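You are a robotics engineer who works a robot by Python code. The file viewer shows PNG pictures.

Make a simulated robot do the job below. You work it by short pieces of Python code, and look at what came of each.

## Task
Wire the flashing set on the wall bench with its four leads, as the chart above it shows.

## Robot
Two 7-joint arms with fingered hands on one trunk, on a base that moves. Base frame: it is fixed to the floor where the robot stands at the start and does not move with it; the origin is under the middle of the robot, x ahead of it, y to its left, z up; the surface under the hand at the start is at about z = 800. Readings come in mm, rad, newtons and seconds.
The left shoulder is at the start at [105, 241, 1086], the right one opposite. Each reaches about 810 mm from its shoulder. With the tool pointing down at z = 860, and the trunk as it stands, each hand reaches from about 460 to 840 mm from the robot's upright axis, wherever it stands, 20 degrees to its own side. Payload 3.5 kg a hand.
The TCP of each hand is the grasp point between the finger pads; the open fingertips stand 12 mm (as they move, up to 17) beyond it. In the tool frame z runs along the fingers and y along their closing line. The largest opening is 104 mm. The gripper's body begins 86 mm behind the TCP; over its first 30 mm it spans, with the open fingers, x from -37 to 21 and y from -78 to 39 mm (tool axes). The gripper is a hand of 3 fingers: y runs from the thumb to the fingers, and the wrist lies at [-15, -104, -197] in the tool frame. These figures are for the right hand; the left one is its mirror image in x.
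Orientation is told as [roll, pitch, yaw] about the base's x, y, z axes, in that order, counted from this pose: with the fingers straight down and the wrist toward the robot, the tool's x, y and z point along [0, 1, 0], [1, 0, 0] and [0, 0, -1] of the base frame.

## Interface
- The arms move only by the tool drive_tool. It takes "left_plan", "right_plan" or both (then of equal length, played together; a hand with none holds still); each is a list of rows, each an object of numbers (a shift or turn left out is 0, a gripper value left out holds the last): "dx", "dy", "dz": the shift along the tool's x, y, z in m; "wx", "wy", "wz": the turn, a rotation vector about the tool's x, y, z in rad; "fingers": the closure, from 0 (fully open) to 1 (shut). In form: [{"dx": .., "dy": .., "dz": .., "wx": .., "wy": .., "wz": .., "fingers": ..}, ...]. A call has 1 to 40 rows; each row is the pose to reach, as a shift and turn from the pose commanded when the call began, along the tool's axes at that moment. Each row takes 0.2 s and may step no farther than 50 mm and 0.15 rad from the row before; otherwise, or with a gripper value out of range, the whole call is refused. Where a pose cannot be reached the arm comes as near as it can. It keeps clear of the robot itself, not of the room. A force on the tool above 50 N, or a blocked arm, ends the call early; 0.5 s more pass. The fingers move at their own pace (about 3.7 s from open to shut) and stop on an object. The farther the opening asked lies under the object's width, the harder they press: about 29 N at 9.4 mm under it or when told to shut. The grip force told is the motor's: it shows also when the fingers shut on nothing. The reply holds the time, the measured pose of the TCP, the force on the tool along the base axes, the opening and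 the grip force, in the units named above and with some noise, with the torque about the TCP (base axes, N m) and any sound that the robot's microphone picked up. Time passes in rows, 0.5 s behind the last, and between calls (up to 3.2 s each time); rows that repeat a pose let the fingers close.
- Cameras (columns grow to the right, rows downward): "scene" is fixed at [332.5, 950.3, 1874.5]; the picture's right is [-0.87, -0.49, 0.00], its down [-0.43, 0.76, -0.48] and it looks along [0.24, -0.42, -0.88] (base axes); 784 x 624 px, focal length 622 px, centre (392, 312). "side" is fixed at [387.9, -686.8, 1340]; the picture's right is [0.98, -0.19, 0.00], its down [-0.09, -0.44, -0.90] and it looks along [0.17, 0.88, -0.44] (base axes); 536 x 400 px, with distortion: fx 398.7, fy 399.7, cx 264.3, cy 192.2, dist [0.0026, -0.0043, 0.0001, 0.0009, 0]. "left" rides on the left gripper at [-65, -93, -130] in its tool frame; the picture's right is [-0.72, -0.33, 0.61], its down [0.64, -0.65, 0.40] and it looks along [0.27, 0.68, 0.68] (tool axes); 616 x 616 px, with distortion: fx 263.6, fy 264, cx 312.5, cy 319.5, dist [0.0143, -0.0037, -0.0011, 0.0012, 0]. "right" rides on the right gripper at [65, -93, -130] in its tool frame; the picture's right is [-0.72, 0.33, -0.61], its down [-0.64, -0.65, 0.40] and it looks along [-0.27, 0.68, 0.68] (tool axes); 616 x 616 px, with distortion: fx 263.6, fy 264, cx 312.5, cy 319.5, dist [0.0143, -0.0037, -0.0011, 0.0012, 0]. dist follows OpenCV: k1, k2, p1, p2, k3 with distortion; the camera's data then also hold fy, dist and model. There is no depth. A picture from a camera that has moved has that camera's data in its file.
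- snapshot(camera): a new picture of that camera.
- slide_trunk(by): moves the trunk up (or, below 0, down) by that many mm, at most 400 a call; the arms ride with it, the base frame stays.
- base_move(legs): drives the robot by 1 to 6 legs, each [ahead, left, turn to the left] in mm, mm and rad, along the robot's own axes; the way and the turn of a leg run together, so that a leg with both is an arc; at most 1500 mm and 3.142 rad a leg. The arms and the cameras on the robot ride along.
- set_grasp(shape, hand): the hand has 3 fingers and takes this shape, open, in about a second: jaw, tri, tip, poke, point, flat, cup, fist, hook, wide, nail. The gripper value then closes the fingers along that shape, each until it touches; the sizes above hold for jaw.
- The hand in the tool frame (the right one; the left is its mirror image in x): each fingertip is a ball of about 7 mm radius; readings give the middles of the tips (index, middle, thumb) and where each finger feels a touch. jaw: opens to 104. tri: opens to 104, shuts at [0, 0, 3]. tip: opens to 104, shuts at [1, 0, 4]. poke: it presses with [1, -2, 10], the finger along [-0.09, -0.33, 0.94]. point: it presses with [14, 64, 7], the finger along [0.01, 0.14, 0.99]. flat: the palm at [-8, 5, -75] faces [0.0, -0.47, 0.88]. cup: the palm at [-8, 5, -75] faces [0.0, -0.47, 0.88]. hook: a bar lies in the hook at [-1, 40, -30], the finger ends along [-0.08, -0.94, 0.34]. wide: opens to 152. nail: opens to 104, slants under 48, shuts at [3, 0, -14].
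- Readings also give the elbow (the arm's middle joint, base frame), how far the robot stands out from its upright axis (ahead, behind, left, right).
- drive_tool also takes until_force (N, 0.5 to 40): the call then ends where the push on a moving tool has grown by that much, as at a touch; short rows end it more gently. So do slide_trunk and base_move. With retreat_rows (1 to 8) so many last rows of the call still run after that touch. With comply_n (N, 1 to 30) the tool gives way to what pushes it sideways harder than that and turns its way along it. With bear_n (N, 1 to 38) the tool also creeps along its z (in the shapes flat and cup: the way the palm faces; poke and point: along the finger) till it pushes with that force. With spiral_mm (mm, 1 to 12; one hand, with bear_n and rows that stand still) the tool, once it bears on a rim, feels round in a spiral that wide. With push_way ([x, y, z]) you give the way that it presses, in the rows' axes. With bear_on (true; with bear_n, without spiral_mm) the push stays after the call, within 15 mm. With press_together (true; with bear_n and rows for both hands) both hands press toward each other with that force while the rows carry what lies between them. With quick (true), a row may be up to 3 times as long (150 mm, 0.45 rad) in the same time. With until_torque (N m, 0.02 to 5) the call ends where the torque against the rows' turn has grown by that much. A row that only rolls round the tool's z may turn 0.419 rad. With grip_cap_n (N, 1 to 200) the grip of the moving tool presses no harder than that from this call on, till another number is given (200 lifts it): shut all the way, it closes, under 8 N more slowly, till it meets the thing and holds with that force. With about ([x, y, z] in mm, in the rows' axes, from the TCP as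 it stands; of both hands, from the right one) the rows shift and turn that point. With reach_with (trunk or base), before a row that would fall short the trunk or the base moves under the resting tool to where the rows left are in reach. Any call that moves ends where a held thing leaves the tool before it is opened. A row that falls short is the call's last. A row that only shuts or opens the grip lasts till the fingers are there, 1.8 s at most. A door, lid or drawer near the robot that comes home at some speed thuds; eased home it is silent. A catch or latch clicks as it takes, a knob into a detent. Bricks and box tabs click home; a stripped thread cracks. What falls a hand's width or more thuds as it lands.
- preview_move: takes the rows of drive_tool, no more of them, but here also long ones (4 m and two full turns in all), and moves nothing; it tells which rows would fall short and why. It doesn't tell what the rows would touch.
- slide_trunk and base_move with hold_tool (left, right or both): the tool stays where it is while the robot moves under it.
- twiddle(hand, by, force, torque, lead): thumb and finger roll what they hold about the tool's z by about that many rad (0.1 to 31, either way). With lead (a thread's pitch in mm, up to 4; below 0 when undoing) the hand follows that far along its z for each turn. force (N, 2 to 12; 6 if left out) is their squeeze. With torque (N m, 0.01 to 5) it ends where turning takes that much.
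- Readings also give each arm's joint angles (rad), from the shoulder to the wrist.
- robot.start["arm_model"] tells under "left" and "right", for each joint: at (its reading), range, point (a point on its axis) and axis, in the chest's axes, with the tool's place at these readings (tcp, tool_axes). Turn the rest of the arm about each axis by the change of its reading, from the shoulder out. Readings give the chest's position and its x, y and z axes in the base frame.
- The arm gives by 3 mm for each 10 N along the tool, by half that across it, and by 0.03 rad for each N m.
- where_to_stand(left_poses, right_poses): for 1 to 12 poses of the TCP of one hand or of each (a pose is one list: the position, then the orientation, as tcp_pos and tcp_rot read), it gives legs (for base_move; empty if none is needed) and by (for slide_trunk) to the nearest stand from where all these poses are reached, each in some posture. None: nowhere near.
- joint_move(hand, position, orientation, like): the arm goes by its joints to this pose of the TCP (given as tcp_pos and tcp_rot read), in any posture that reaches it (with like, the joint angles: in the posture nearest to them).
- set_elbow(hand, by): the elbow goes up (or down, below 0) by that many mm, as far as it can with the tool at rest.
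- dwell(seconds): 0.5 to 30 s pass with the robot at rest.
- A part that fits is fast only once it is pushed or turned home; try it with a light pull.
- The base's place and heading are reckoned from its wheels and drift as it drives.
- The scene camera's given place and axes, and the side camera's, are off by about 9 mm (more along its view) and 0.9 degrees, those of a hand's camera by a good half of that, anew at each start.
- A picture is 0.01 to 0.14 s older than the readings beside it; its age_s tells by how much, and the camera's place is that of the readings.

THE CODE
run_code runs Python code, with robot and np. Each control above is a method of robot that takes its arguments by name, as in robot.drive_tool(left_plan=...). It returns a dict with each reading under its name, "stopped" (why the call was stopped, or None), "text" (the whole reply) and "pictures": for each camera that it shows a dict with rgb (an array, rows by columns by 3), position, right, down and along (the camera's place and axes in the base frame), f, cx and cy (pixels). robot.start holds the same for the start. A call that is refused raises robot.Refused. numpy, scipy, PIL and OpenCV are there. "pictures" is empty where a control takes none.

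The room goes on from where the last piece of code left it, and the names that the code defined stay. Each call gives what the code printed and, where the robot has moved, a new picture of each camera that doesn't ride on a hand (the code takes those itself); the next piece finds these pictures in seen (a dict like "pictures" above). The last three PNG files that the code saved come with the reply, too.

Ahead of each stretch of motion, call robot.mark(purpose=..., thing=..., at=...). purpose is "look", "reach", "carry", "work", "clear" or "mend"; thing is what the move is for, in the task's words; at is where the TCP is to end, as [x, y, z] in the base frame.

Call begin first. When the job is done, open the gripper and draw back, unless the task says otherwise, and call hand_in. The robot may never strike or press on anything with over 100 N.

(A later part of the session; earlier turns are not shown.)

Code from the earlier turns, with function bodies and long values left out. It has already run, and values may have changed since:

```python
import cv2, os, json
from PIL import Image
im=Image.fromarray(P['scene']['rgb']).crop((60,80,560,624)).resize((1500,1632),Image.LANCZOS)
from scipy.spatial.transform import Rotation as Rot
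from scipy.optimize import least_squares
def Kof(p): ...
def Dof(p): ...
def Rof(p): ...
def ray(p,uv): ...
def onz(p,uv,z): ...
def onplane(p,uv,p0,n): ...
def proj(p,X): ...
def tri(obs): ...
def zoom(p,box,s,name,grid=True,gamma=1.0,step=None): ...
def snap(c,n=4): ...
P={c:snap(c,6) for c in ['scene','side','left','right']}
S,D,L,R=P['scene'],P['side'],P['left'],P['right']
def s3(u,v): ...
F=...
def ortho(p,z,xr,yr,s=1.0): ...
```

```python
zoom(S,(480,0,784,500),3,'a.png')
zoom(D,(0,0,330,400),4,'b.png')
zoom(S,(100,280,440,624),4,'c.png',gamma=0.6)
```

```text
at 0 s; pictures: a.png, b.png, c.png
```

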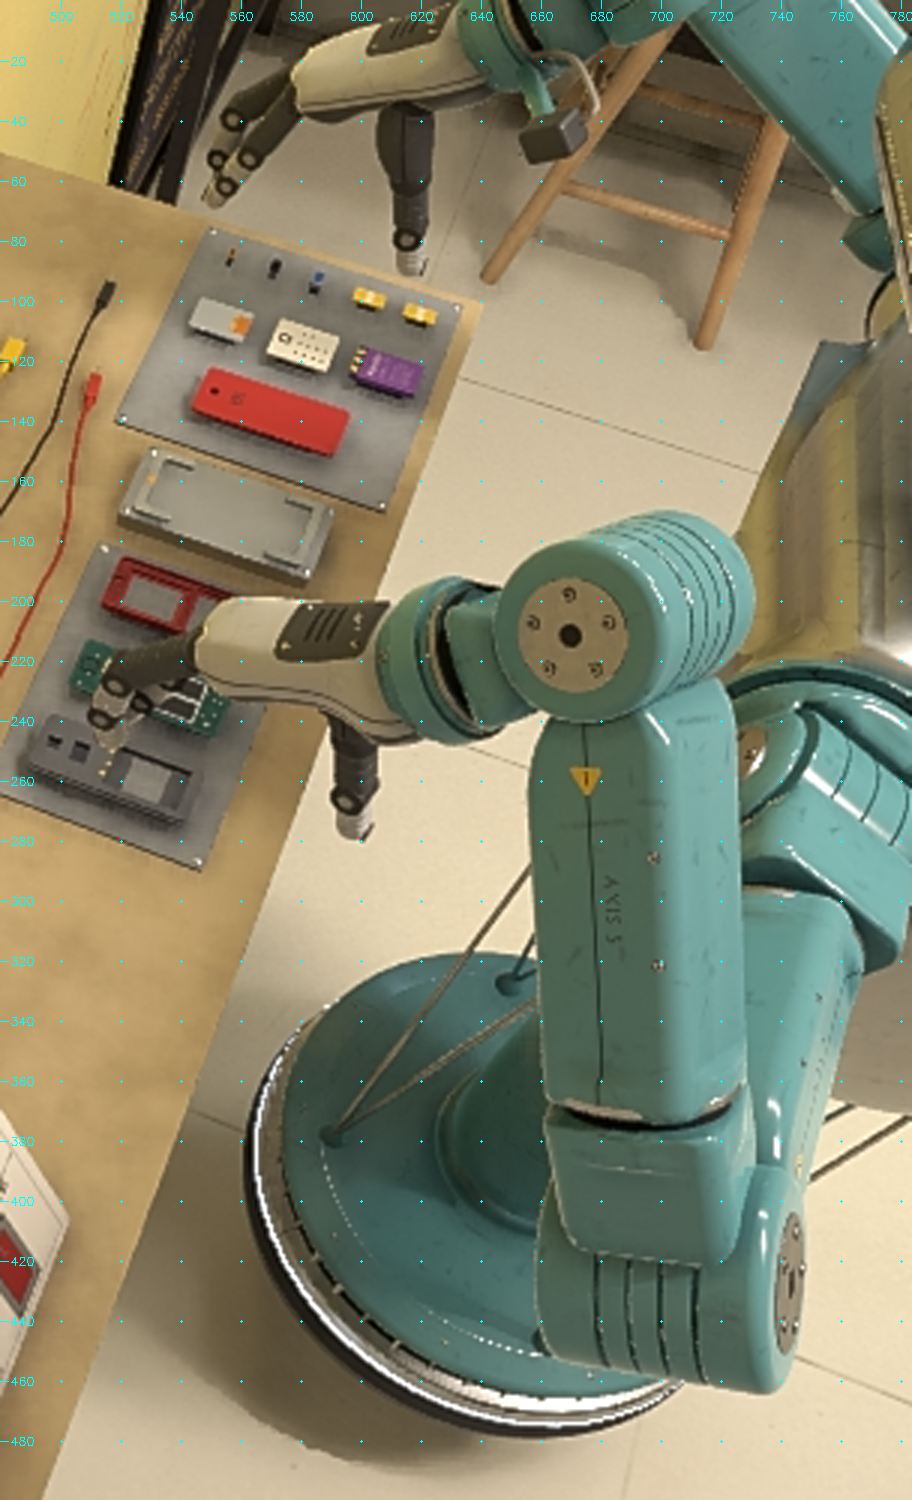

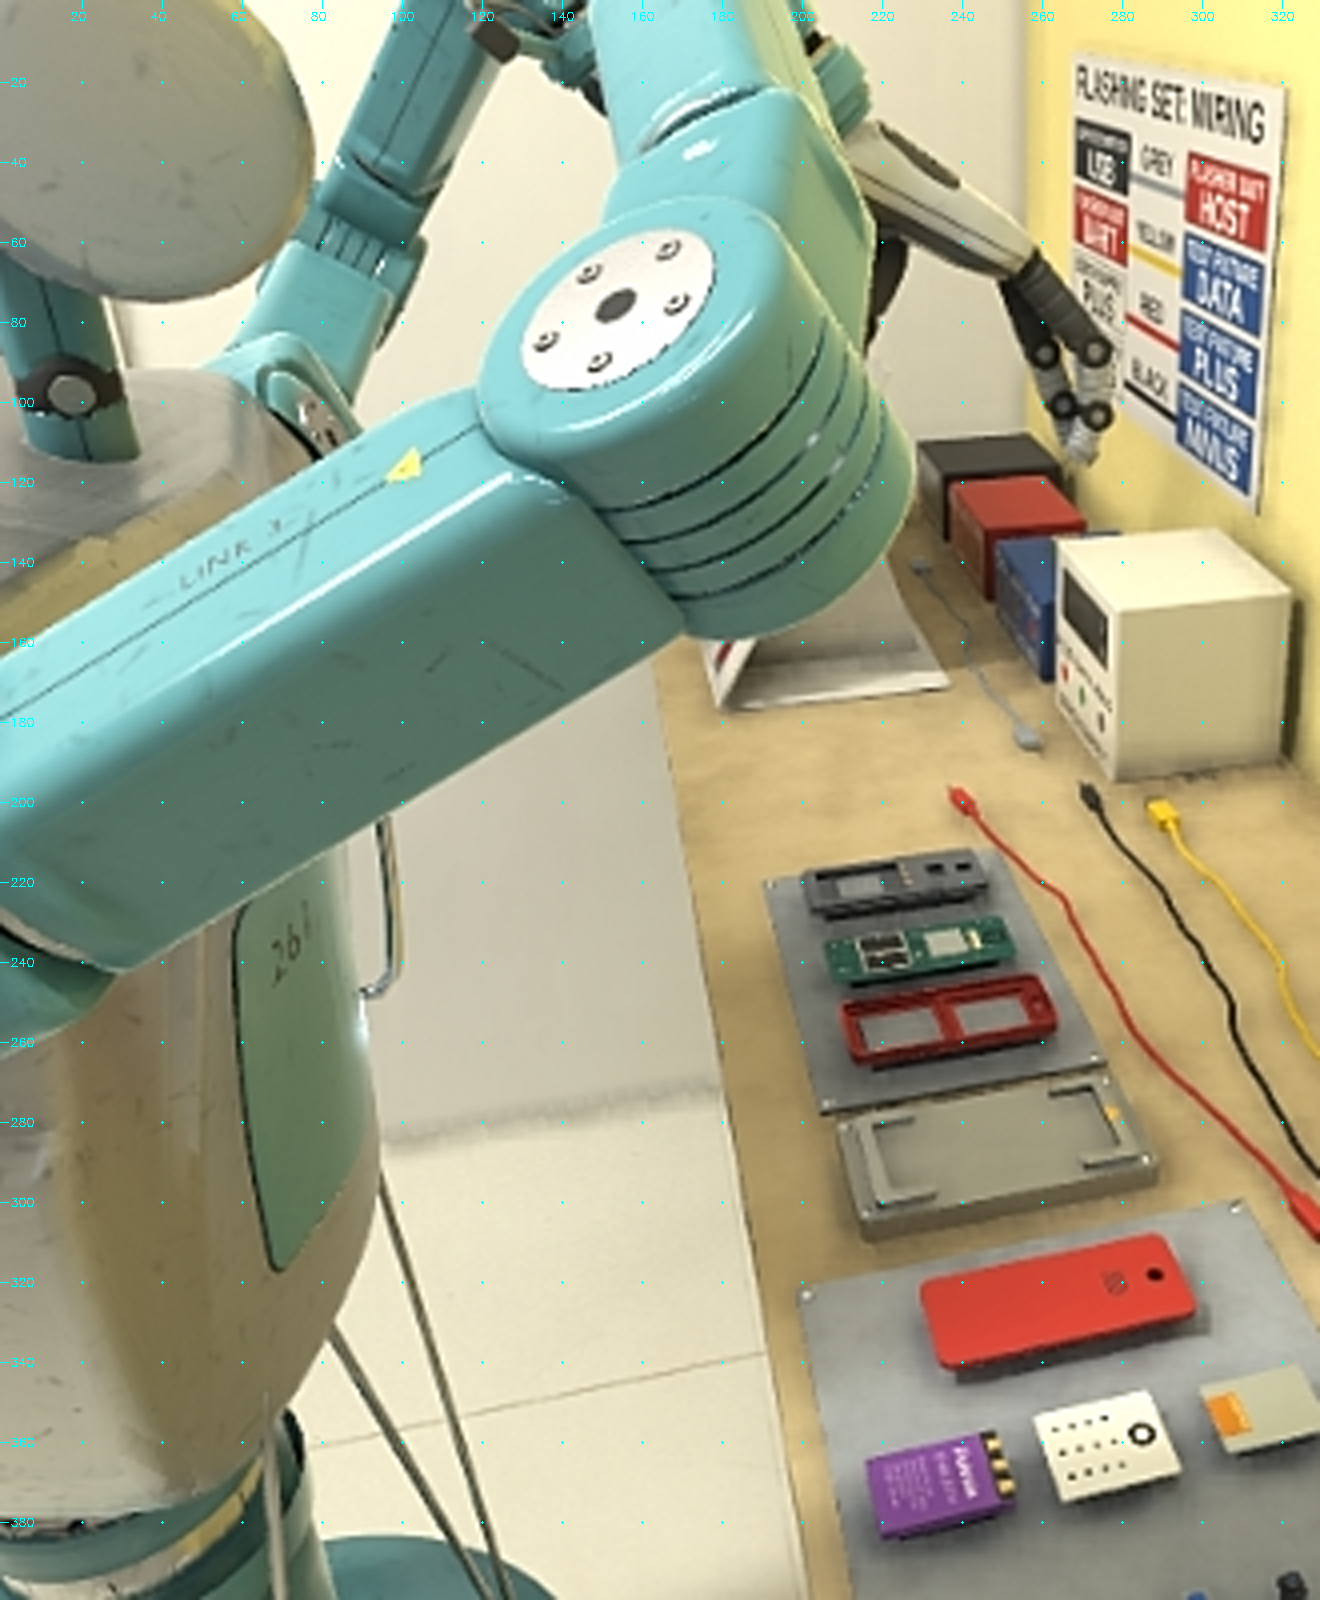

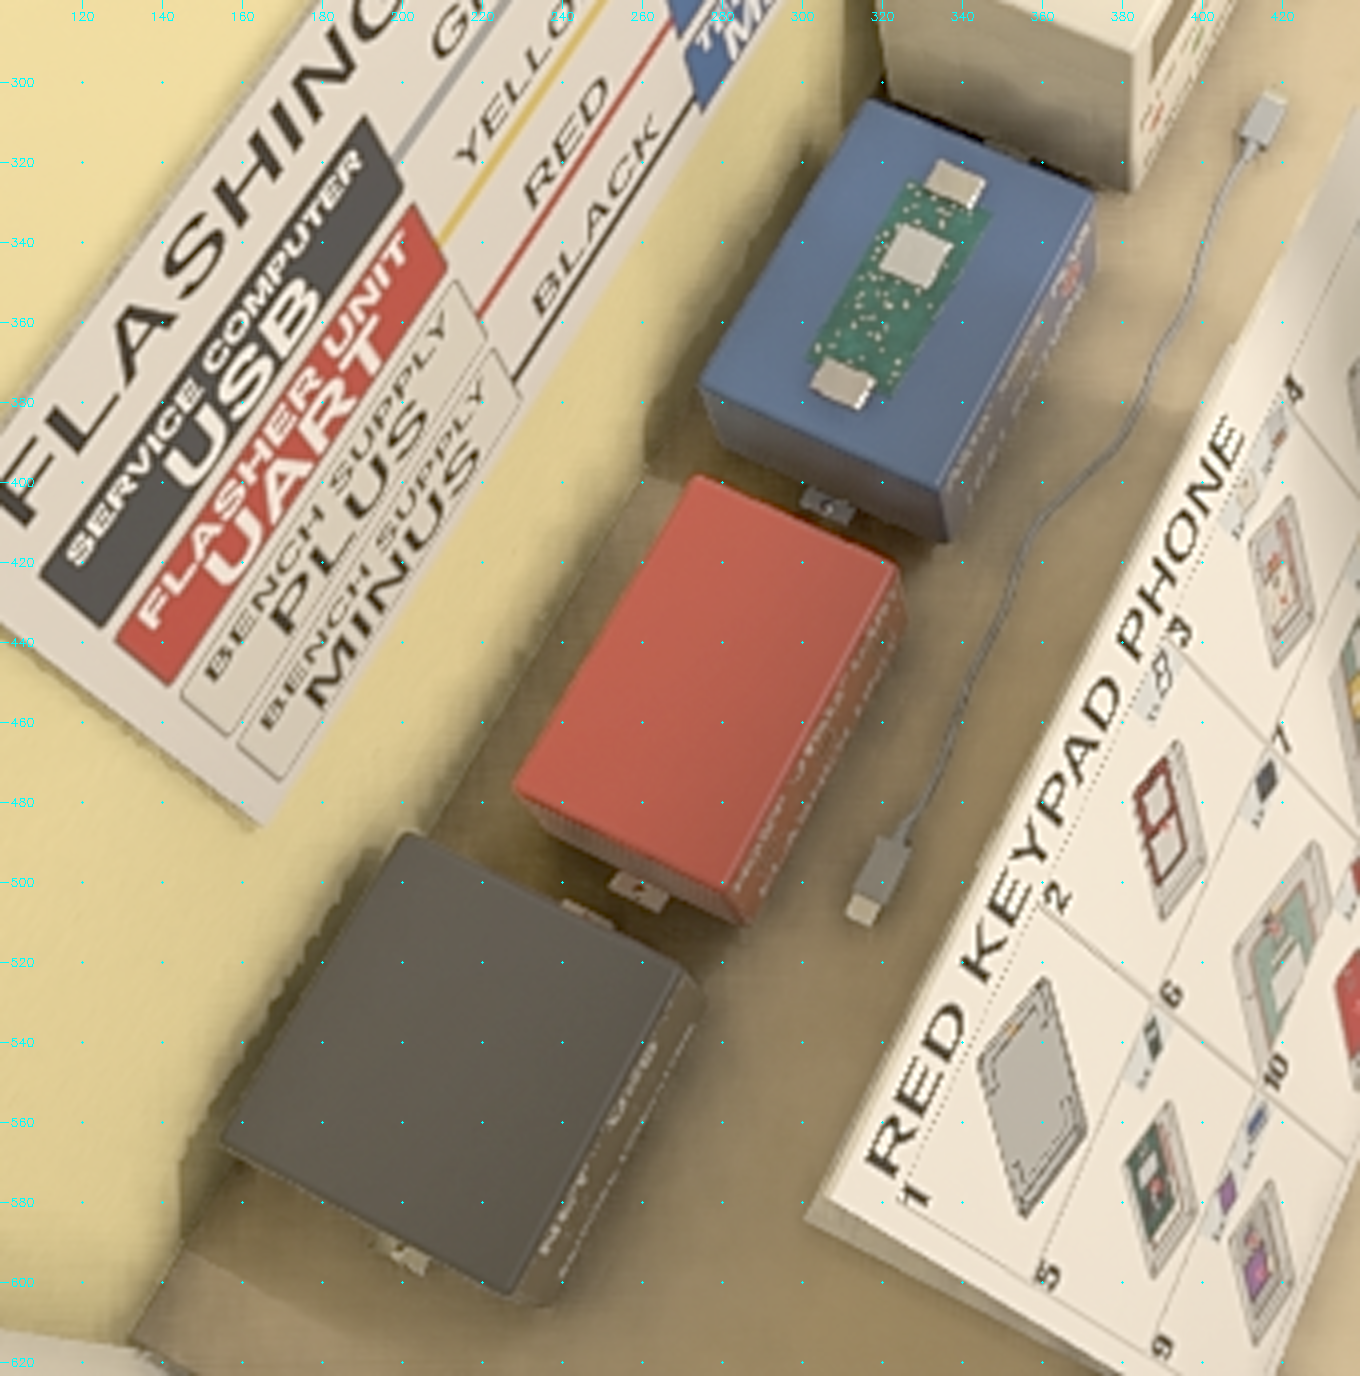

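```python
for i in range(3):
    for c in ['left','right']:
        r=robot.snapshot(camera=c); p=r['pictures'][c]; print(c,p['position'],p['along'].tolist(),list(r.keys()))
print({c:{k:v for k,v in robot.start['pictures'][c].items() if k!='rgb'} for c in ['left','right']})
print('side wall floor',onz(D,(100,285),0),onz(D,(178,272),0))
print('corner',onz(S,(132,615),800),onz(S,(150,624),800), onz(S,(471,48),800))
print('front edge',onz(S,(641,101),800),onz(S,(450,624),800), onz(D,(163,165),800),onz(D,(200,398),800))
print('card base',onz(D,(179,177),800),onz(D,(237,171),800),onz(L,(352.5,387),803),onz(L,(413,482),803),onz(S,s3(1329,978),803))
print('card top',onz(S,s3(1139,681),1058),onz(S,(301,583),1058),onz(S,(306,578),1058),onz(L,(102,537),1058))
print([a for a in dir(robot) if not a.startswith('_')])
zoom(L,(0,380,440,616),3,'a.png')
zoom(L,(400,60,616,380),4,'b.png')
zoom(R,(0,300,380,616),4,'c.png')
```

```text
left [ 266.1  340.1 1285.5] [0.6837, 0.2677, -0.6789] ['stopped', 'text', 'taken', 'pictures']
right [ 377.9   92.5 1274.4] [0.6845, -0.2682, -0.6779] ['stopped', 'text', 'taken', 'pictures']
left [ 266.1  340.1 1285.5] [0.6837, 0.2677, -0.6789] ['stopped', 'text', 'taken', 'pictures']
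right [ 377.9   92.5 1274.4] [0.6845, -0.2682, -0.6779] ['stopped', 'text', 'taken', 'pictures']
left [ 266.1  340.1 1285.5] [0.6837, 0.2677, -0.6789] ['stopped', 'text', 'taken', 'pictures']
right [ 377.9   92.5 1274.4] [0.6845, -0.2682, -0.6779] ['stopped', 'text', 'taken', 'pictures']
{'left': {'position': array([ 266.1,  340.1, 1285.5]), 'right': array([-0.33, -0.72, -0.61]), 'down': array([-0.65,  0.64, -0.4 ]), 'along': array([ 0.68,  0.27, -0.68]), 'f': 263.6, 'cx': 312.5, 'cy': 319.5, 'fy': 264.0, 'dist': array([ 0.01, -0.  , -0.  ,  0.  ,  0.  ]), 'model': 'radial', 'age_s': 0.11}, 'right': {'position': array([ 377.9,   92.5, 1274.4]), 'right': array([ 0.33, -0.72,  0.61]), 'down': array([-0.65, -0.64, -0.41]), 'along': array([ 0.68, -0.27, -0.68]), 'f': 263.6, 'cx': 312.5, 'cy': 319.5, 'fy': 264.0, 'dist': array([ 0.01, -0.  , -0.  ,  0.  ,  0.  ]), 'model': 'radial', 'age_s': 0.109}}
side wall floor [-131.41 1071.9     0.  ] [ 263.34 1104.02    0.  ]
corner [ 710.91 1102.25  800.  ] [ 678.34 1098.24  800.  ] [ 826.94 -339.63  800.  ]
front edge [ 384.21 -369.73  800.  ] [274.63 870.48 800.  ] [286.44 660.32 800.  ] [ 369.56 -278.23  800.  ]
card base [341.56 544.74 800.  ] [535.92 557.38 800.  ] [523.86 517.89 803.  ] [332.92 501.66 803.  ] [351.85 507.07 803.  ]
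card top [ 495.72  515.98 1058.  ] [ 465.39  938.54 1058.  ] [ 463.19  930.89 1058.  ] [ 443.77  932.08 1058.  ]
['Refused', 'start']
at 0 s; pictures: a.png, b.png, c.png
```

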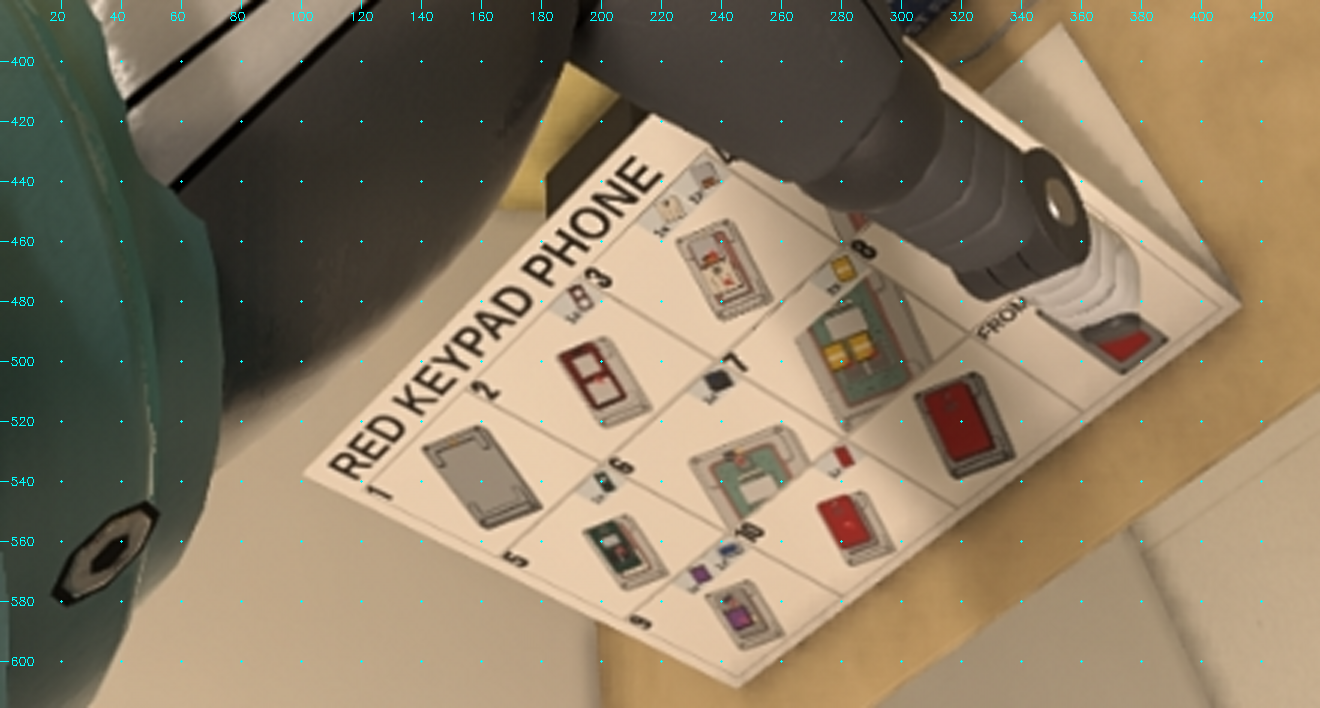

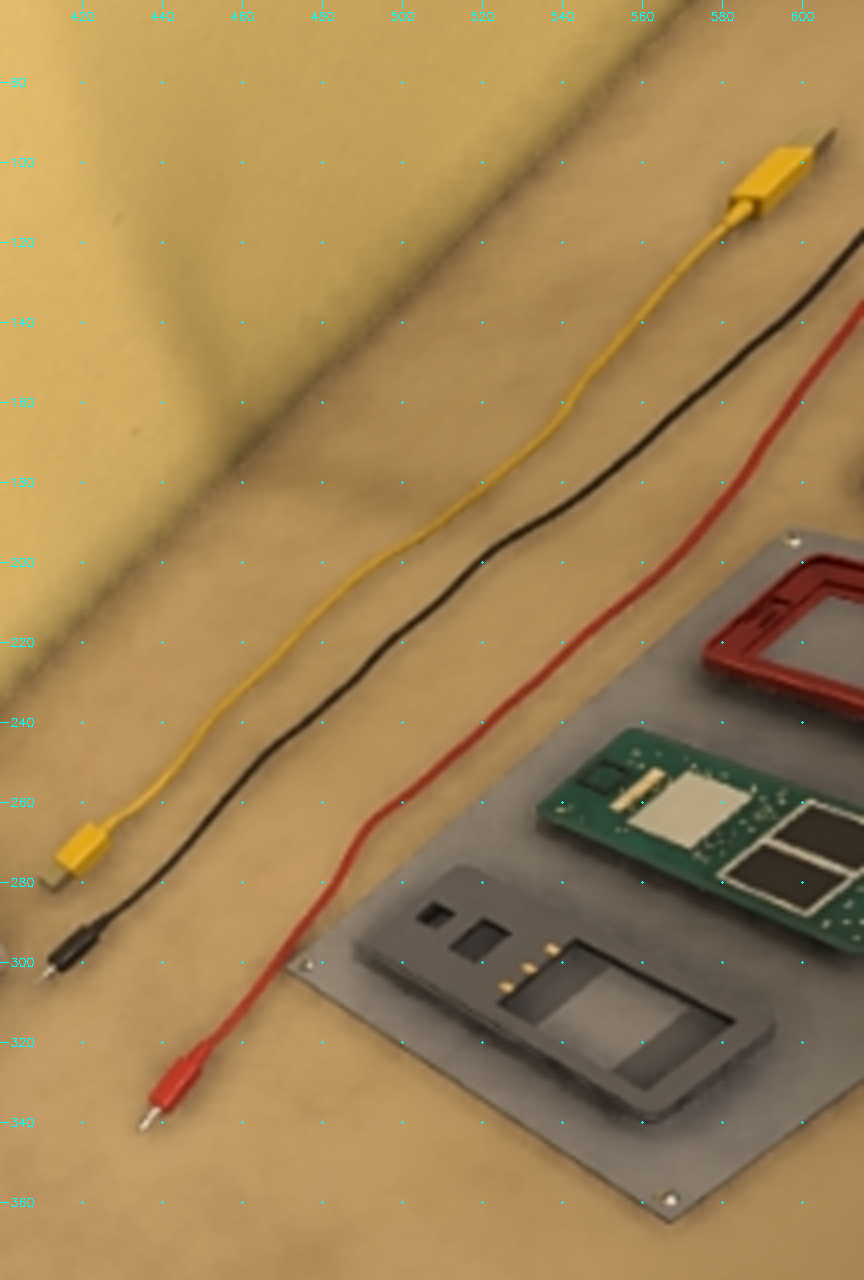

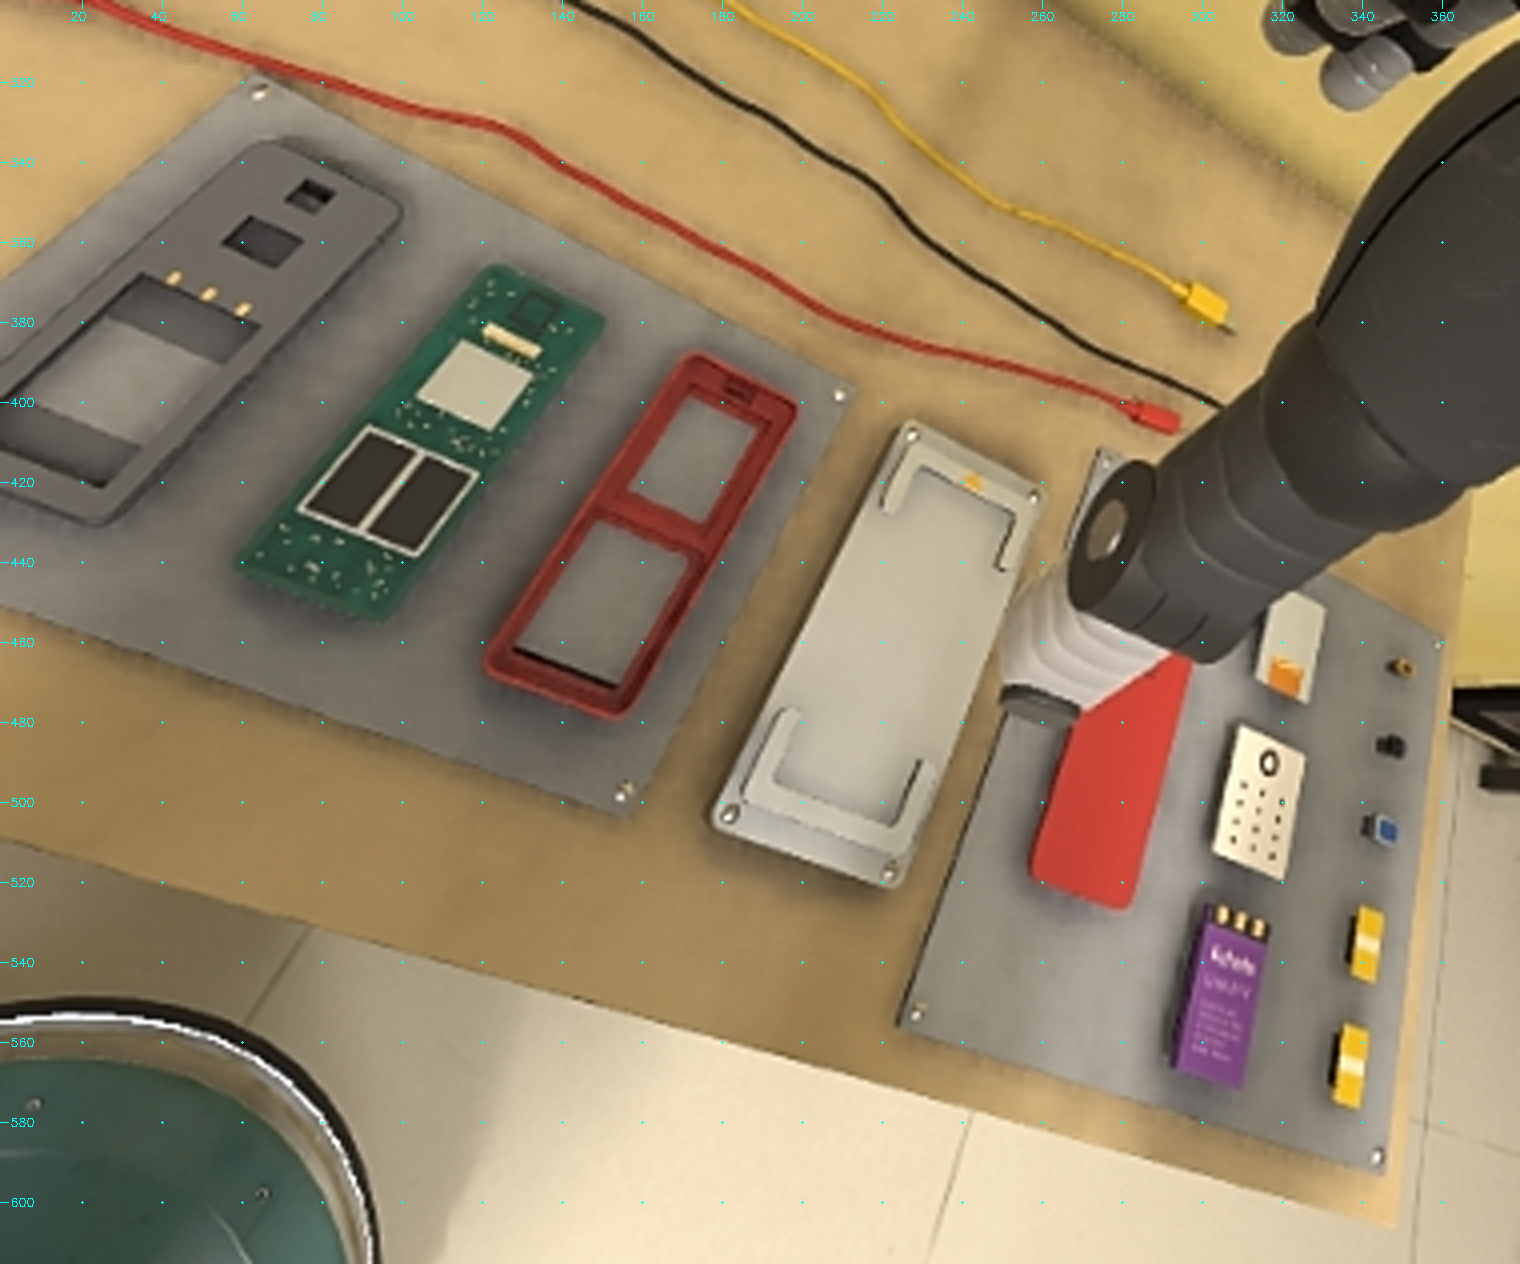

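```python
V={'S':dict(p=S,cam='scene',st=None),'D':dict(p=D,cam='side',st=None),'L0':dict(p=L,cam='left',st=0),'R0':dict(p=R,cam='right',st=0)}
OBS={}
def ob(name,**kw):
    OBS.setdefault(name,{}).update(kw)
ob('sup_tfr',L0=(373,264.5),R0=(71.5,179),D=(279,152.5),S=s3(1067,455))
ob('sup_tbr',L0=(339.5,237.5),R0=(140,148),D=(322,147),S=s3(882,387))
ob('sup_tfl',L0=(316.5,321.5),D=(263.5,134.5),S=s3(972,637))
ob('sup_tbl',L0=(294,287),R0=(37.5,63.5),D=(304,131.7),S=s3(772,556))
ob('sup_bfr',L0=(401.5,299.5),R0=(72,243.5),D=(278.5,194.8))
ob('sup_bfl',L0=(353,345.3),S=(382,327.3))
ob('scA',L0=(476,300.3),R0=(64.5,322.2),S=s3(1255,545),D=(192.3,220.5))
ob('scB',L0=(597.5,194.5),R0=(209.5,397.5),S=(514,183),D=(273.2,264))
ob('scC',L0=(566.5,358.8),S=(545.5,286.5))
ob('scD',R0=(155.5,497.7),D=(206.3,275.5))
OBS['scA'].pop('D'); ob('scC',D=(192.3,220.5))
ob('scE',R0=(276,413.8),S=(520.3,139),D=(308.5,301.5))
ob('scF',R0=(229,552.3),D=(201.3,323.2))
ob('scG',R0=(344,588.3),S=(632,102.3))
ob('scH',R0=(359,460.5),S=(550.7,76.7))
ob('minus',L0=(386,300),R0=(51,217),D=(275,180))
ob('earth',L0=(369,316.5),R0=(13.5,193),D=(270,173.5))
ob('plus',L0=(352.7,332.2),D=(265.7,167.5),S=(388,309))
ob('fplus',L0=(322,361.7),D=(257.7,156.5),S=(367,348))
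ob('yelL',L0=(420,272),R0=(119.5,262.5),D=(290.5,203),S=s3(1079,490))
ob('yelR',L0=(592.3,104.7),R0=(301,375.5),D=(362.5,296.5),S=s3(1271,113))
ob('greyR',L0=(383.5,338),D=(256.3,183.5),S=(414.7,310.7))
ob('greyL',D=(229.5,141),S=(320,496))
ob('card_bfr',L0=(413.3,481.5),D=(179,176.5),S=s3(1329,978))
ob('card_tl',L0=(101,537.5),S=(306.5,578.5))
ob('card_1',L0=(126,544),S=(328.5,578.5))
ob('card_2',L0=(161,510),S=(363.5,504))
ob('card_5',L0=(171,566),S=(361.5,599))
ob('card_6',L0=(206.5,535),S=(392.5,528.5))
ob('card_10',L0=(249.5,556.5),S=(418,547.5))
ob('card_bbr',L0=(353,387.5),D=(237,171))
ob('chart_br',L0=(300,262.5),R0=(84.5,77.5),D=(314,128),S=s3(793,466))
ZP={'sup_bfr':0,'sup_bfl':0,'scA':3,'scB':3,'scC':3,'scD':3,'scE':3,'scF':3,'scG':3,'scH':3,'yelL':4.5,'yelR':4.5,'greyR':4.5,'greyL':4.5,'card_bbr':2}
cams=['scene','side','left','right']
CAL={c:np.zeros(6) for c in cams}
def fix(p,cam,cal=None):
    c=(cal or CAL)[cam]; q=dict(p); Rm=Rof(p)
    q['position']=np.array(p['position'])+Rm.T@c[:3]
    Rn=Rot.from_rotvec(c[3:]).as_matrix().T@Rm
    q['right'],q['down'],q['along']=Rn; return q
def fproj(p,X):
    c=(np.asarray(X,float)-p['position'])@Rof(p).T; x=c[...,0]/c[...,2]; y=c[...,1]/c[...,2]; k1,k2,p1,p2,k3=Dof(p); r2=x*x+y*y; f=1+k1*r2+k2*r2*r2
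    return np.stack([(x*f+2*p1*x*y+p2*(r2+2*x*x))*p['f']+p['cx'],(y*f+p1*(r2+2*y*y)+2*p2*x*y)*p.get('fy',p['f'])+p['cy']],-1)
names=list(OBS)
X0=np.array([tri([(V[v]['p'],uv) for v,uv in OBS[n].items()])[0] for n in names])
def res(x):
    cal={c:x[6*i:6*i+6]*[1,1,1,.001,.001,.001] for i,c in enumerate(cams)}; zt=x[24]; X=x[25:].reshape(-1,3)
    pv={v:fix(V[v]['p'],V[v]['cam'],cal) for v in V}; r=[]
    for n,Xi in zip(names,X):
        for v,uv in OBS[n].items(): r+=list((fproj(pv[v],Xi)-uv)/0.5)
        if n in ZP: r.append((Xi[2]-zt-ZP[n])/1.0)
    for c in cams:
        s=1 if c in('scene','side') else .55
        r+=list(cal[c]/(s*np.array([6,6,10,.01,.01,.01])))
    r.append((zt-800)/5); return np.array(r)
sol=least_squares(res,np.r_[np.zeros(24),800,X0.ravel()],loss='soft_l1')
x=sol.x; CAL={c:x[6*i:6*i+6]*[1,1,1,.001,.001,.001] for i,c in enumerate(cams)}; PT=dict(zip(names,x[25:].reshape(-1,3)))
print(sol.cost,x[24]); print(x[:24].reshape(4,6))
pv={v:fix(V[v]['p'],V[v]['cam']) for v in V}
for n in names: print(n,PT[n],max(np.abs(fproj(pv[v],PT[n])-uv).max() for v,uv in OBS[n].items()).round(1))
zt=x[24];Sc,Dc=pv['S'],pv['D']
a,b=onz(Sc,(132,615),zt),onz(Sc,(471,48),zt); print(a,b,np.degrees(np.arctan2(b[0]-a[0],a[1]-b[1])))
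a,b=onz(Sc,(450,624),zt),onz(Sc,(641,101),zt); print(a,b,np.degrees(np.arctan2(b[0]-a[0],a[1]-b[1])))
print(onz(Dc,(100,285),0),onz(Dc,(178,272),0))
```

```text
26.122902879100696 800.6053303285418
[[  1.2    4.54  -6.73  -0.35   8.52 -19.9 ]
 [ -0.4   -1.09   6.11 -10.34  -3.84  -1.7 ]
 [ -0.4   -1.5    4.78  -3.28  -4.71  -0.29]
 [  0.51   1.82  -0.48  -7.58   2.01  11.69]]
sup_tfr [623.36 329.27 934.86] 0.4
sup_tbr [751.11 342.01 935.28] 0.6
sup_tfl [606.64 474.14 938.53] 0.0
sup_tbl [738.33 486.46 936.05] 0.5
sup_bfr [623.47 330.34 800.35] 0.4
sup_bfl [609.41 474.37 800.71] 0.2
scA [517.81 240.36 803.47] 0.7
scB [540.53  10.49 802.73] 0.5
scC [371.45 226.33 803.68] 0.1
scD [393.86  -4.56 803.71] 0.1
scE [ 583.5  -116.5   802.89] 0.8
scF [ 376.86 -137.64  803.88] 0.1
scG [ 399.39 -368.99  803.59] 0.1
scH [ 605.58 -348.71  803.55] 0.1
minus [617.86 355.23 838.57] 0.3
earth [613.04 402.67 838.65] 0.2
plus [609.91 450.58 837.63] 0.3
fplus [600.49 543.18 839.57] 0.5
yelL [643.14 266.53 806.06] 0.6
yelR [ 686.98 -130.72  806.16] 0.9
greyR [572.16 410.1  804.76] 0.5
greyL [534.71 805.77 805.28] 0.4
card_bfr [336.96 502.27 805.91] 0.3
card_tl [ 445.32  931.84 1060.54] 0.5
card_1 [ 426.55  916.84 1027.79] 0.0
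card_2 [ 436.19  816.37 1027.72] 0.1
card_5 [383.33 912.39 952.67] 0.5
card_6 [392.77 812.11 952.46] 0.2
card_10 [350.59 804.65 876.45] 0.1
card_bbr [525.75 520.52 802.52] 0.1
chart_br [755.12 436.77 959.52] 0.8
[ 686.89 1103.65  800.61] [ 826.25 -343.36  800.61] 5.500803672877853
[254.7  866.23 800.61] [ 381.84 -388.22  800.61] 5.787043861179565
[-133.76 1038.48    0.  ] [ 255.64 1070.26    0.  ]
at 0 s; pictures: none, as the robot has not moved
```

```python
TH=np.radians(5.6); RB=Rot.from_euler('z',TH).as_matrix()
def toB(X): return np.asarray(X,float)@RB
def toW(U): return np.asarray(U,float)@RB.T
for n in names: print(n,toB(PT[n]),end='; ')
print()
for n,uv in dict(fix_bfl=(336.5,415),fl_bfl=(287,511),pc_bfl=(237,606),pc_bfr=(276,528),blkL=s3(1105,555),blkR=s3(1366,55),redL=s3(1218,627),redR=s3(1353,150)).items(): print(n,toB(onz(Sc,uv,801 if 'b'==n[-3] else 805)))
nB=RB[:,0]
for n,uv in dict(fix_tfl=(334.5,402),fix_tfr=(371,327.5),fl_tfl=(278,504),fl_tfr=(323,421),pc_tfl=(226,603),pc_tfr=(269,521)).items(): print(n,toB(onplane(Sc,uv,toW([652.5,0,0]),nB)))
def rect(p,O,ex,ey,w,h,s):
    X=np.asarray(O)+(np.arange(int(w*s))[None,:,None]/s)*np.asarray(ex)+(np.arange(int(h*s))[:,None,None]/s)*np.asarray(ey)
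    uv=fproj(p,X).astype(np.float32); c=(X-p['position'])@Rof(p).T
    uv[(c[...,2]<=0)|((c[...,0]**2+c[...,1]**2)>5*c[...,2]**2)]=-10
    return cv2.remap(p['rgb'],uv[...,0],uv[...,1],cv2.INTER_CUBIC)
def front(p,v1,v0,u=652.5,z1=880,z0=795,s=3,gamma=0.7,st=20):
    a=rect(p,toW([u,v1,z1]),toW([0,-1,0]),[0,0,-1],v1-v0,z1-z0,s); a=((a/255)**gamma*255).astype(np.uint8).copy()
    for v in range(int(np.ceil(v0/st)*st),int(v1),st):
        cv2.putText(a,str(v),(int((v1-v)*s)-12,10),0,0.35,(0,255,255),1)
        for z in range(int(np.ceil(z0/st)*st),int(z1),st): cv2.circle(a,(int(round((v1-v)*s)),int(round((z1-z)*s))),1,(0,255,255),-1)
    for z in range(int(np.ceil(z0/st)*st),int(z1),st): cv2.putText(a,str(z),(0,int((z1-z)*s)+4),0,0.35,(0,255,255),1)
    return a
def top(p,u0,u1,v0,v1,z=805,s=3,gamma=0.9,st=20):
    a=rect(p,toW([u1,v1,z]),toW([0,-1,0]),toW([-1,0,0]),v1-v0,u1-u0,s); a=((a/255)**gamma*255).astype(np.uint8).copy()
    for v in range(int(np.ceil(v0/st)*st),int(v1),st):
        cv2.putText(a,str(v),(int((v1-v)*s)-12,10),0,0.35,(0,255,255),1)
        for u in range(int(np.ceil(u0/st)*st),int(u1),st): cv2.circle(a,(int(round((v1-v)*s)),int(round((u1-u)*s))),1,(0,255,255),-1)
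    for u in range(int(np.ceil(u0/st)*st),int(u1),st): cv2.putText(a,str(u),(0,int((u1-u)*s)+4),0,0.35,(0,255,255),1)
    return a
def save(a,n): Image.fromarray(a).save(n)
save(front(Sc,970,440),'a.png')
save(np.vstack([top(pv[k],500,750,-330,420,s=2,st=50) for k in ['S','L0','R0']]),'b.png')
```

```text
sup_tfr [652.51 266.87 934.86]; sup_tbr [780.9  267.08 935.28]; sup_tfl [650.02 412.68 938.53]; sup_tbl [782.28 412.09 936.05]; sup_bfr [652.73 267.93 800.35]; sup_bfl [652.79 412.64 800.71]; scA [538.79 188.68 803.47]; scB [538.98 -42.31 802.73]; scC [391.77 189.   803.68]; scD [391.54 -42.97 803.71]; scE [ 569.35 -172.88  802.89]; scF [ 361.63 -173.76  803.88]; scG [ 361.48 -406.2   803.59]; scH [ 568.66 -406.14  803.55]; minus [649.57 293.25 838.57]; earth [649.41 340.93 838.65]; plus [650.97 388.91 837.63]; fplus [650.63 481.98 839.57]; yelL [666.08 202.5  806.06]; yelR [ 670.95 -197.14  806.16]; greyR [609.45 352.31 804.76]; greyL [610.79 749.75 805.28]; card_bfr [384.36 466.99 805.91]; card_tl [ 534.12  883.94 1060.54]; card_1 [ 513.98  870.84 1027.79]; card_2 [ 513.77  769.91 1027.72]; card_5 [470.54 870.63 952.67]; card_6 [470.15 769.9  952.46]; card_10 [427.43 766.6  876.45]; card_bbr [574.04 466.73 802.52]; chart_br [794.13 361.   959.52]; 
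fix_bfl [651.82 609.2  801.  ]
fl_bfl [650.36 794.1  801.  ]
pc_bfl [650.54 952.87 801.  ]
pc_bfr [653.46 825.6  801.  ]
blkL [627.73 242.82 805.  ]
blkR [ 624.77 -293.88  805.  ]
redL [536.45 263.48 805.  ]
redR [ 599.37 -189.54  805.  ]
fix_tfl [652.5  607.29 861.86]
fix_tfr [652.5  460.64 884.68]
fl_tfl [652.5  799.3  875.04]
fl_tfr [652.5  648.33 870.98]
pc_tfl [652.5  954.02 869.7 ]
pc_tfr [652.5  827.48 874.5 ]
at 0 s; pictures: a.png, b.png
```

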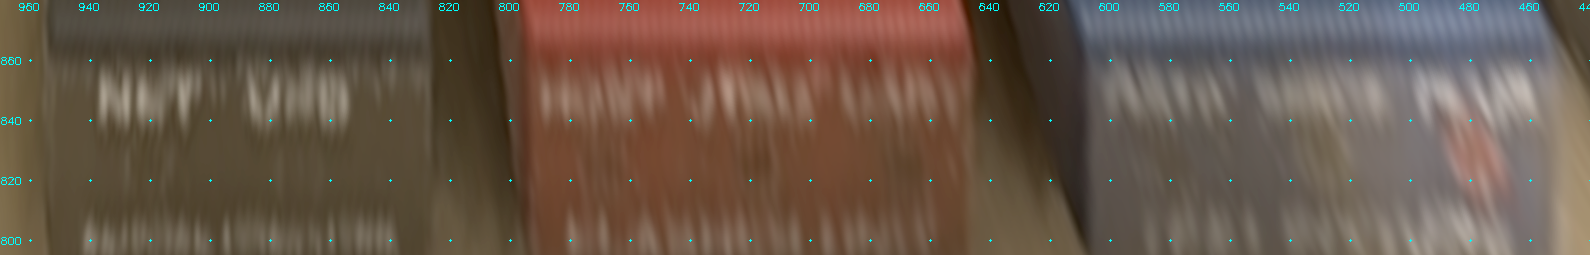

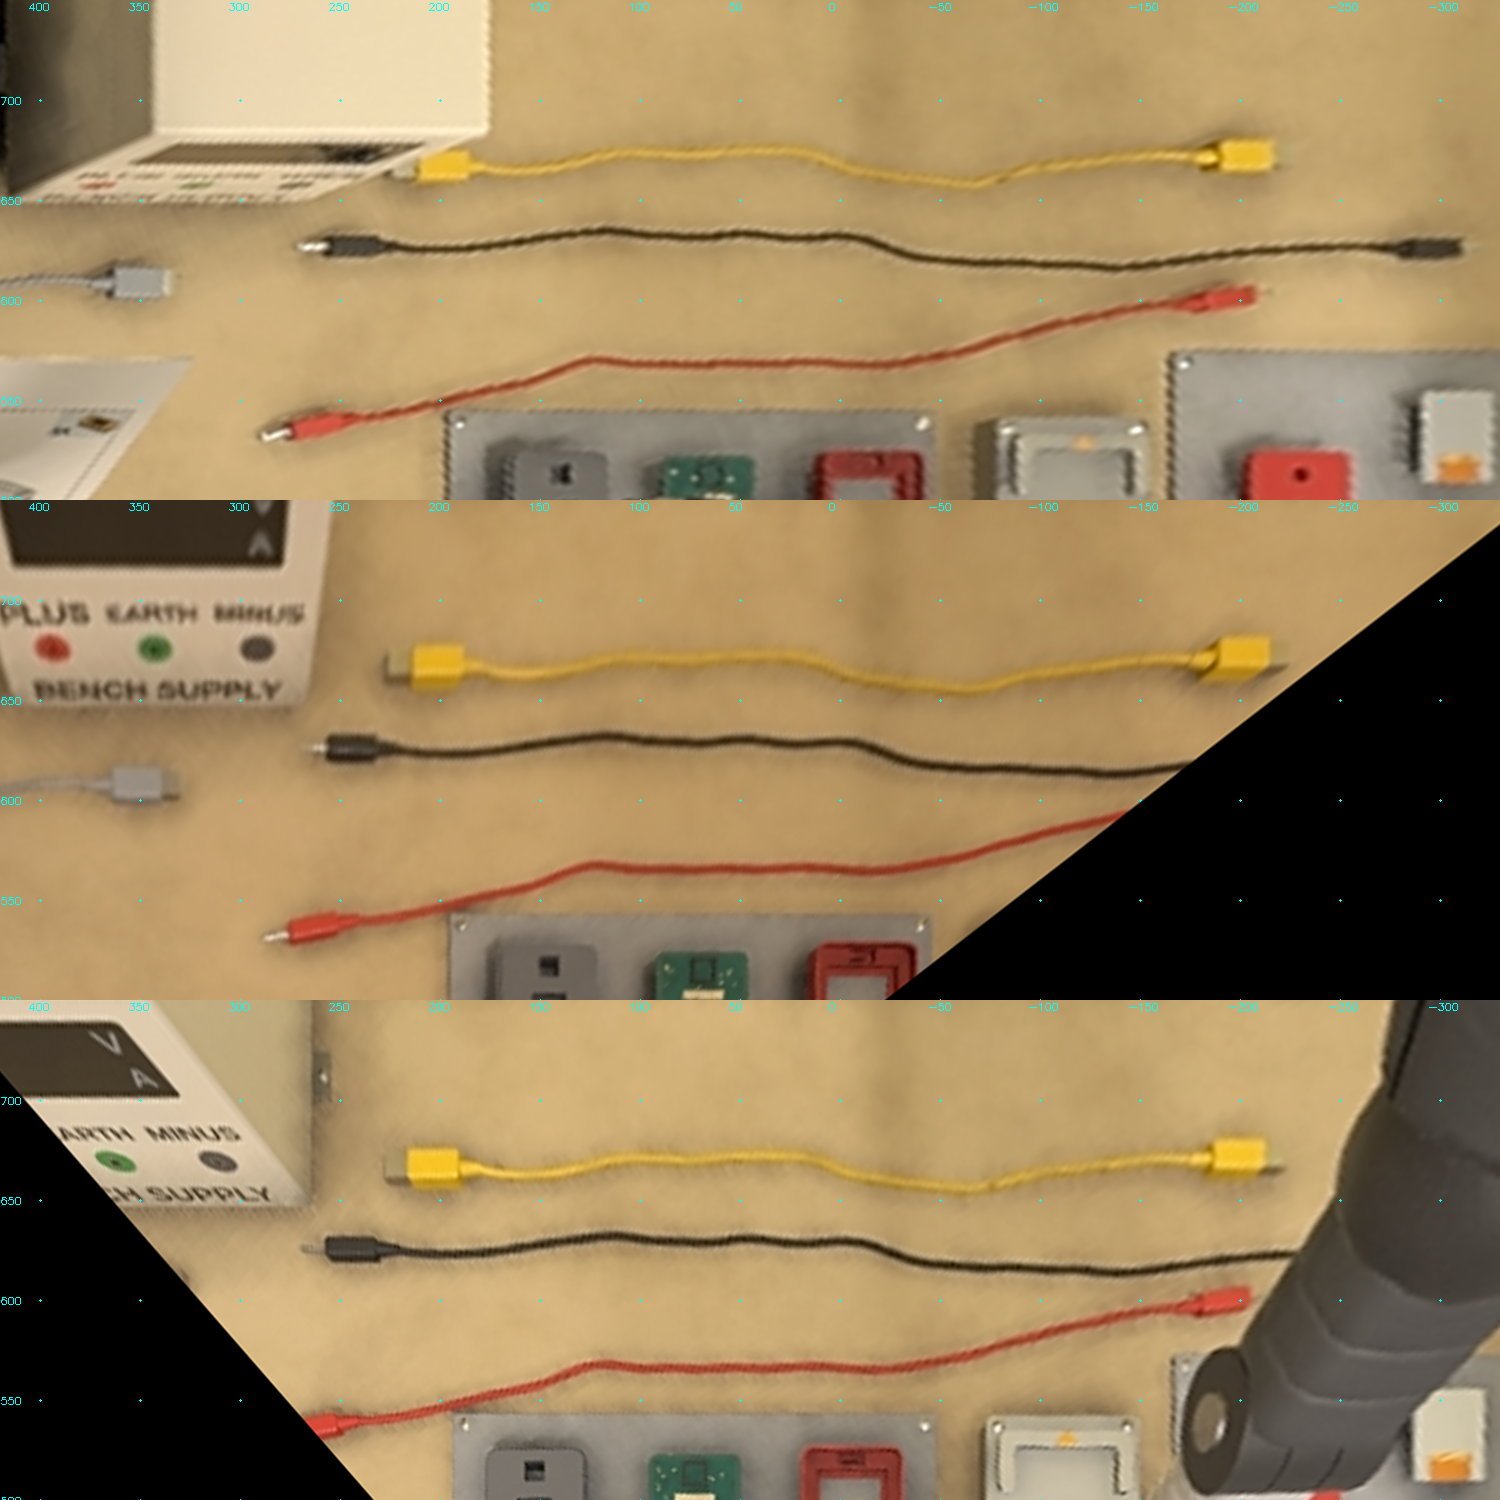

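```python
AM=robot.start['arm_model']
R0=np.array([[0,1,0],[1,0,0],[0,0,-1.]]).T
def rpy2R(r): return Rot.from_euler('xyz',r).as_matrix()@R0
def R2rpy(M): return Rot.from_matrix(M@R0.T).as_euler('xyz')
def rod(a,t):
    K=np.array([[0,-a[2],a[1]],[a[2],0,-a[0]],[-a[1],a[0],0]]); return np.eye(3)+np.sin(t)*K+(1-np.cos(t))*K@K
MD={h:{k:np.array(v,float) for k,v in AM[h].items()} for h in AM}
for h in MD: MD[h]['axis']/=np.linalg.norm(MD[h]['axis'],axis=1)[:,None]
def fk(h,q,ch):
    m=MD[h]; Rc=ch[1].copy(); t=ch[0].copy(); pts=[];ax=[]
    for i in range(7):
        pts.append(Rc@m['point'][i]+t); ax.append(Rc@m['axis'][i])
        Q=rod(m['axis'][i],q[i]-m['at'][i]); t=t+Rc@(m['point'][i]-Q@m['point'][i]); Rc=Rc@Q
    return Rc@m['tcp']+t,Rc@m['tool_axes'].T,np.array(pts),np.array(ax)
def chest_of(r): return np.array(r['chest position'],float),np.array(r['chest axes'],float).T
st=robot.start
for h in MD:
    p,M,pts,ax=fk(h,st[h+'_joint angles'],chest_of(st)); print(h,p,R2rpy(M)); 
    print(fk(h,np.zeros(7),(np.zeros(3),np.eye(3)))[2:])
def pose(u,v,z,yaw): return list(toW([u,v,z]))+[0,0,float(np.radians(yaw)+TH)]
for lp,rp in [([pose(640,869,842,-90)],[pose(640,768,842,90)]),([pose(640,670,842,-90)],[pose(640,580,842,90)]),([pose(666,202,811,0)],[pose(671,-197,811,0)]),([pose(580,380,811,0)],[pose(610,352,811,0),pose(580,-20,850,0)])]:
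    print(robot.where_to_stand(left_poses=lp,right_poses=rp))
print(robot.preview_move(right_plan=[dict(dx=.38,dy=.1,dz=.1),dict(dx=.38,dy=.1,dz=.335)]))
print(robot.preview_move(left_plan=[dict(dx=0,dy=.15,dz=.1),dict(dx=0,dy=.18,dz=.335)]))
```

```text
left [ 361.37  406.51 1155.48] [-0. -0.  0.]
(array([[  20.  ,  173.5 ,    0.  ],
       [  20.  ,  240.5 ,    0.  ],
       [  20.05,  240.5 ,  -90.46],
       [  48.76,  240.52, -301.63],
       [  20.01,  240.53, -390.68],
       [  19.97,  240.5 , -579.98],
       [  20.01,  240.52, -634.92]]), array([[ 0., -1.,  0.],
       [ 1.,  0., -0.],
       [-0., -0.,  1.],
       [ 0., -1., -0.],
       [ 0.,  0.,  1.],
       [ 0., -1.,  0.],
       [ 0.,  0.,  1.]]))
right [ 472.37   27.7  1147.7 ] [ 0.  0. -0.]
(array([[  20.  , -173.5 ,    0.  ],
       [  20.  , -240.5 ,    0.  ],
       [  20.01, -240.51,  -90.45],
       [  48.72, -240.55, -301.58],
       [  19.93, -240.53, -390.7 ],
       [  19.96, -240.57, -579.99],
       [  19.96, -240.58, -634.99]]), array([[ 0., -1.,  0.],
       [-1.,  0., -0.],
       [ 0.,  0., -1.],
       [ 0., -1., -0.],
       [-0.,  0., -1.],
       [-0., -1., -0.],
       [ 0.,  0., -1.]]))
{'stopped': None, 'text': 'legs: [[75.0, 750.0, 0.0]]\nby: 0.0', 'legs': [[75.0, 750.0, 0.0]], 'by': 0.0, 'pictures': {}}
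{'stopped': None, 'text': 'legs: [[75.0, 600.0, 0.0]]\nby: 0.0', 'legs': [[75.0, 600.0, 0.0]], 'by': 0.0, 'pictures': {}}
{'stopped': None, 'text': 'legs: []\nby: -100.0', 'legs': [], 'by': -100.0, 'pictures': {}}
{'stopped': None, 'text': 'legs: [[75.0, 300.0, 0.0]]\nby: 0.0', 'legs': [[75.0, 300.0, 0.0]], 'by': 0.0, 'pictures': {}}
{'stopped': None, 'text': 'right hand would fall short: row 1, 2 (row 1: joint 2 at its end (1 is at the shoulder); short by 243.0 mm and 0.0 rad; no clear posture reaches the last pose from here; it does with the base 0.0 mm ahead and 300.0 to the left; with reach_with the robot looks for a place from which the rows are in reach)\nright fingertips at the last pose, as now bent (base frame): [[630.0, 413.0, 809.0], [631.0, 396.0, 808.0], [513.0, 407.0, 810.0]]', 'right hand would fall short': 'row 1, 2 (row 1: joint 2 at its end (1 is at the shoulder); short by 243.0 mm and 0.0 rad; no clear posture reaches the last pose from here; it does with the base 0.0 mm ahead and 300.0 to the left; with reach_with the robot looks for a place from which the rows are in reach)', 'right fingertips at the last pose, as now bent (base frame)': [[630.0, 413.0, 809.0], [631.0, 396.0, 808.0], [513.0, 407.0, 810.0]], 'pictures': {}}
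{'stopped': None, 'text': 'every row is in reach\nleft fingertips at the last pose, as now bent (base frame): [[599.0, 400.0, 817.0], [600.0, 417.0, 816.0], [482.0, 406.0, 818.0]]', 'every row is in reach': '', 'left fingertips at the last pose, as now bent (base frame)': [[599.0, 400.0, 817.0], [600.0, 417.0, 816.0], [482.0, 406.0, 818.0]], 'pictures': {}}
at 0 s; pictures: scene, side
```

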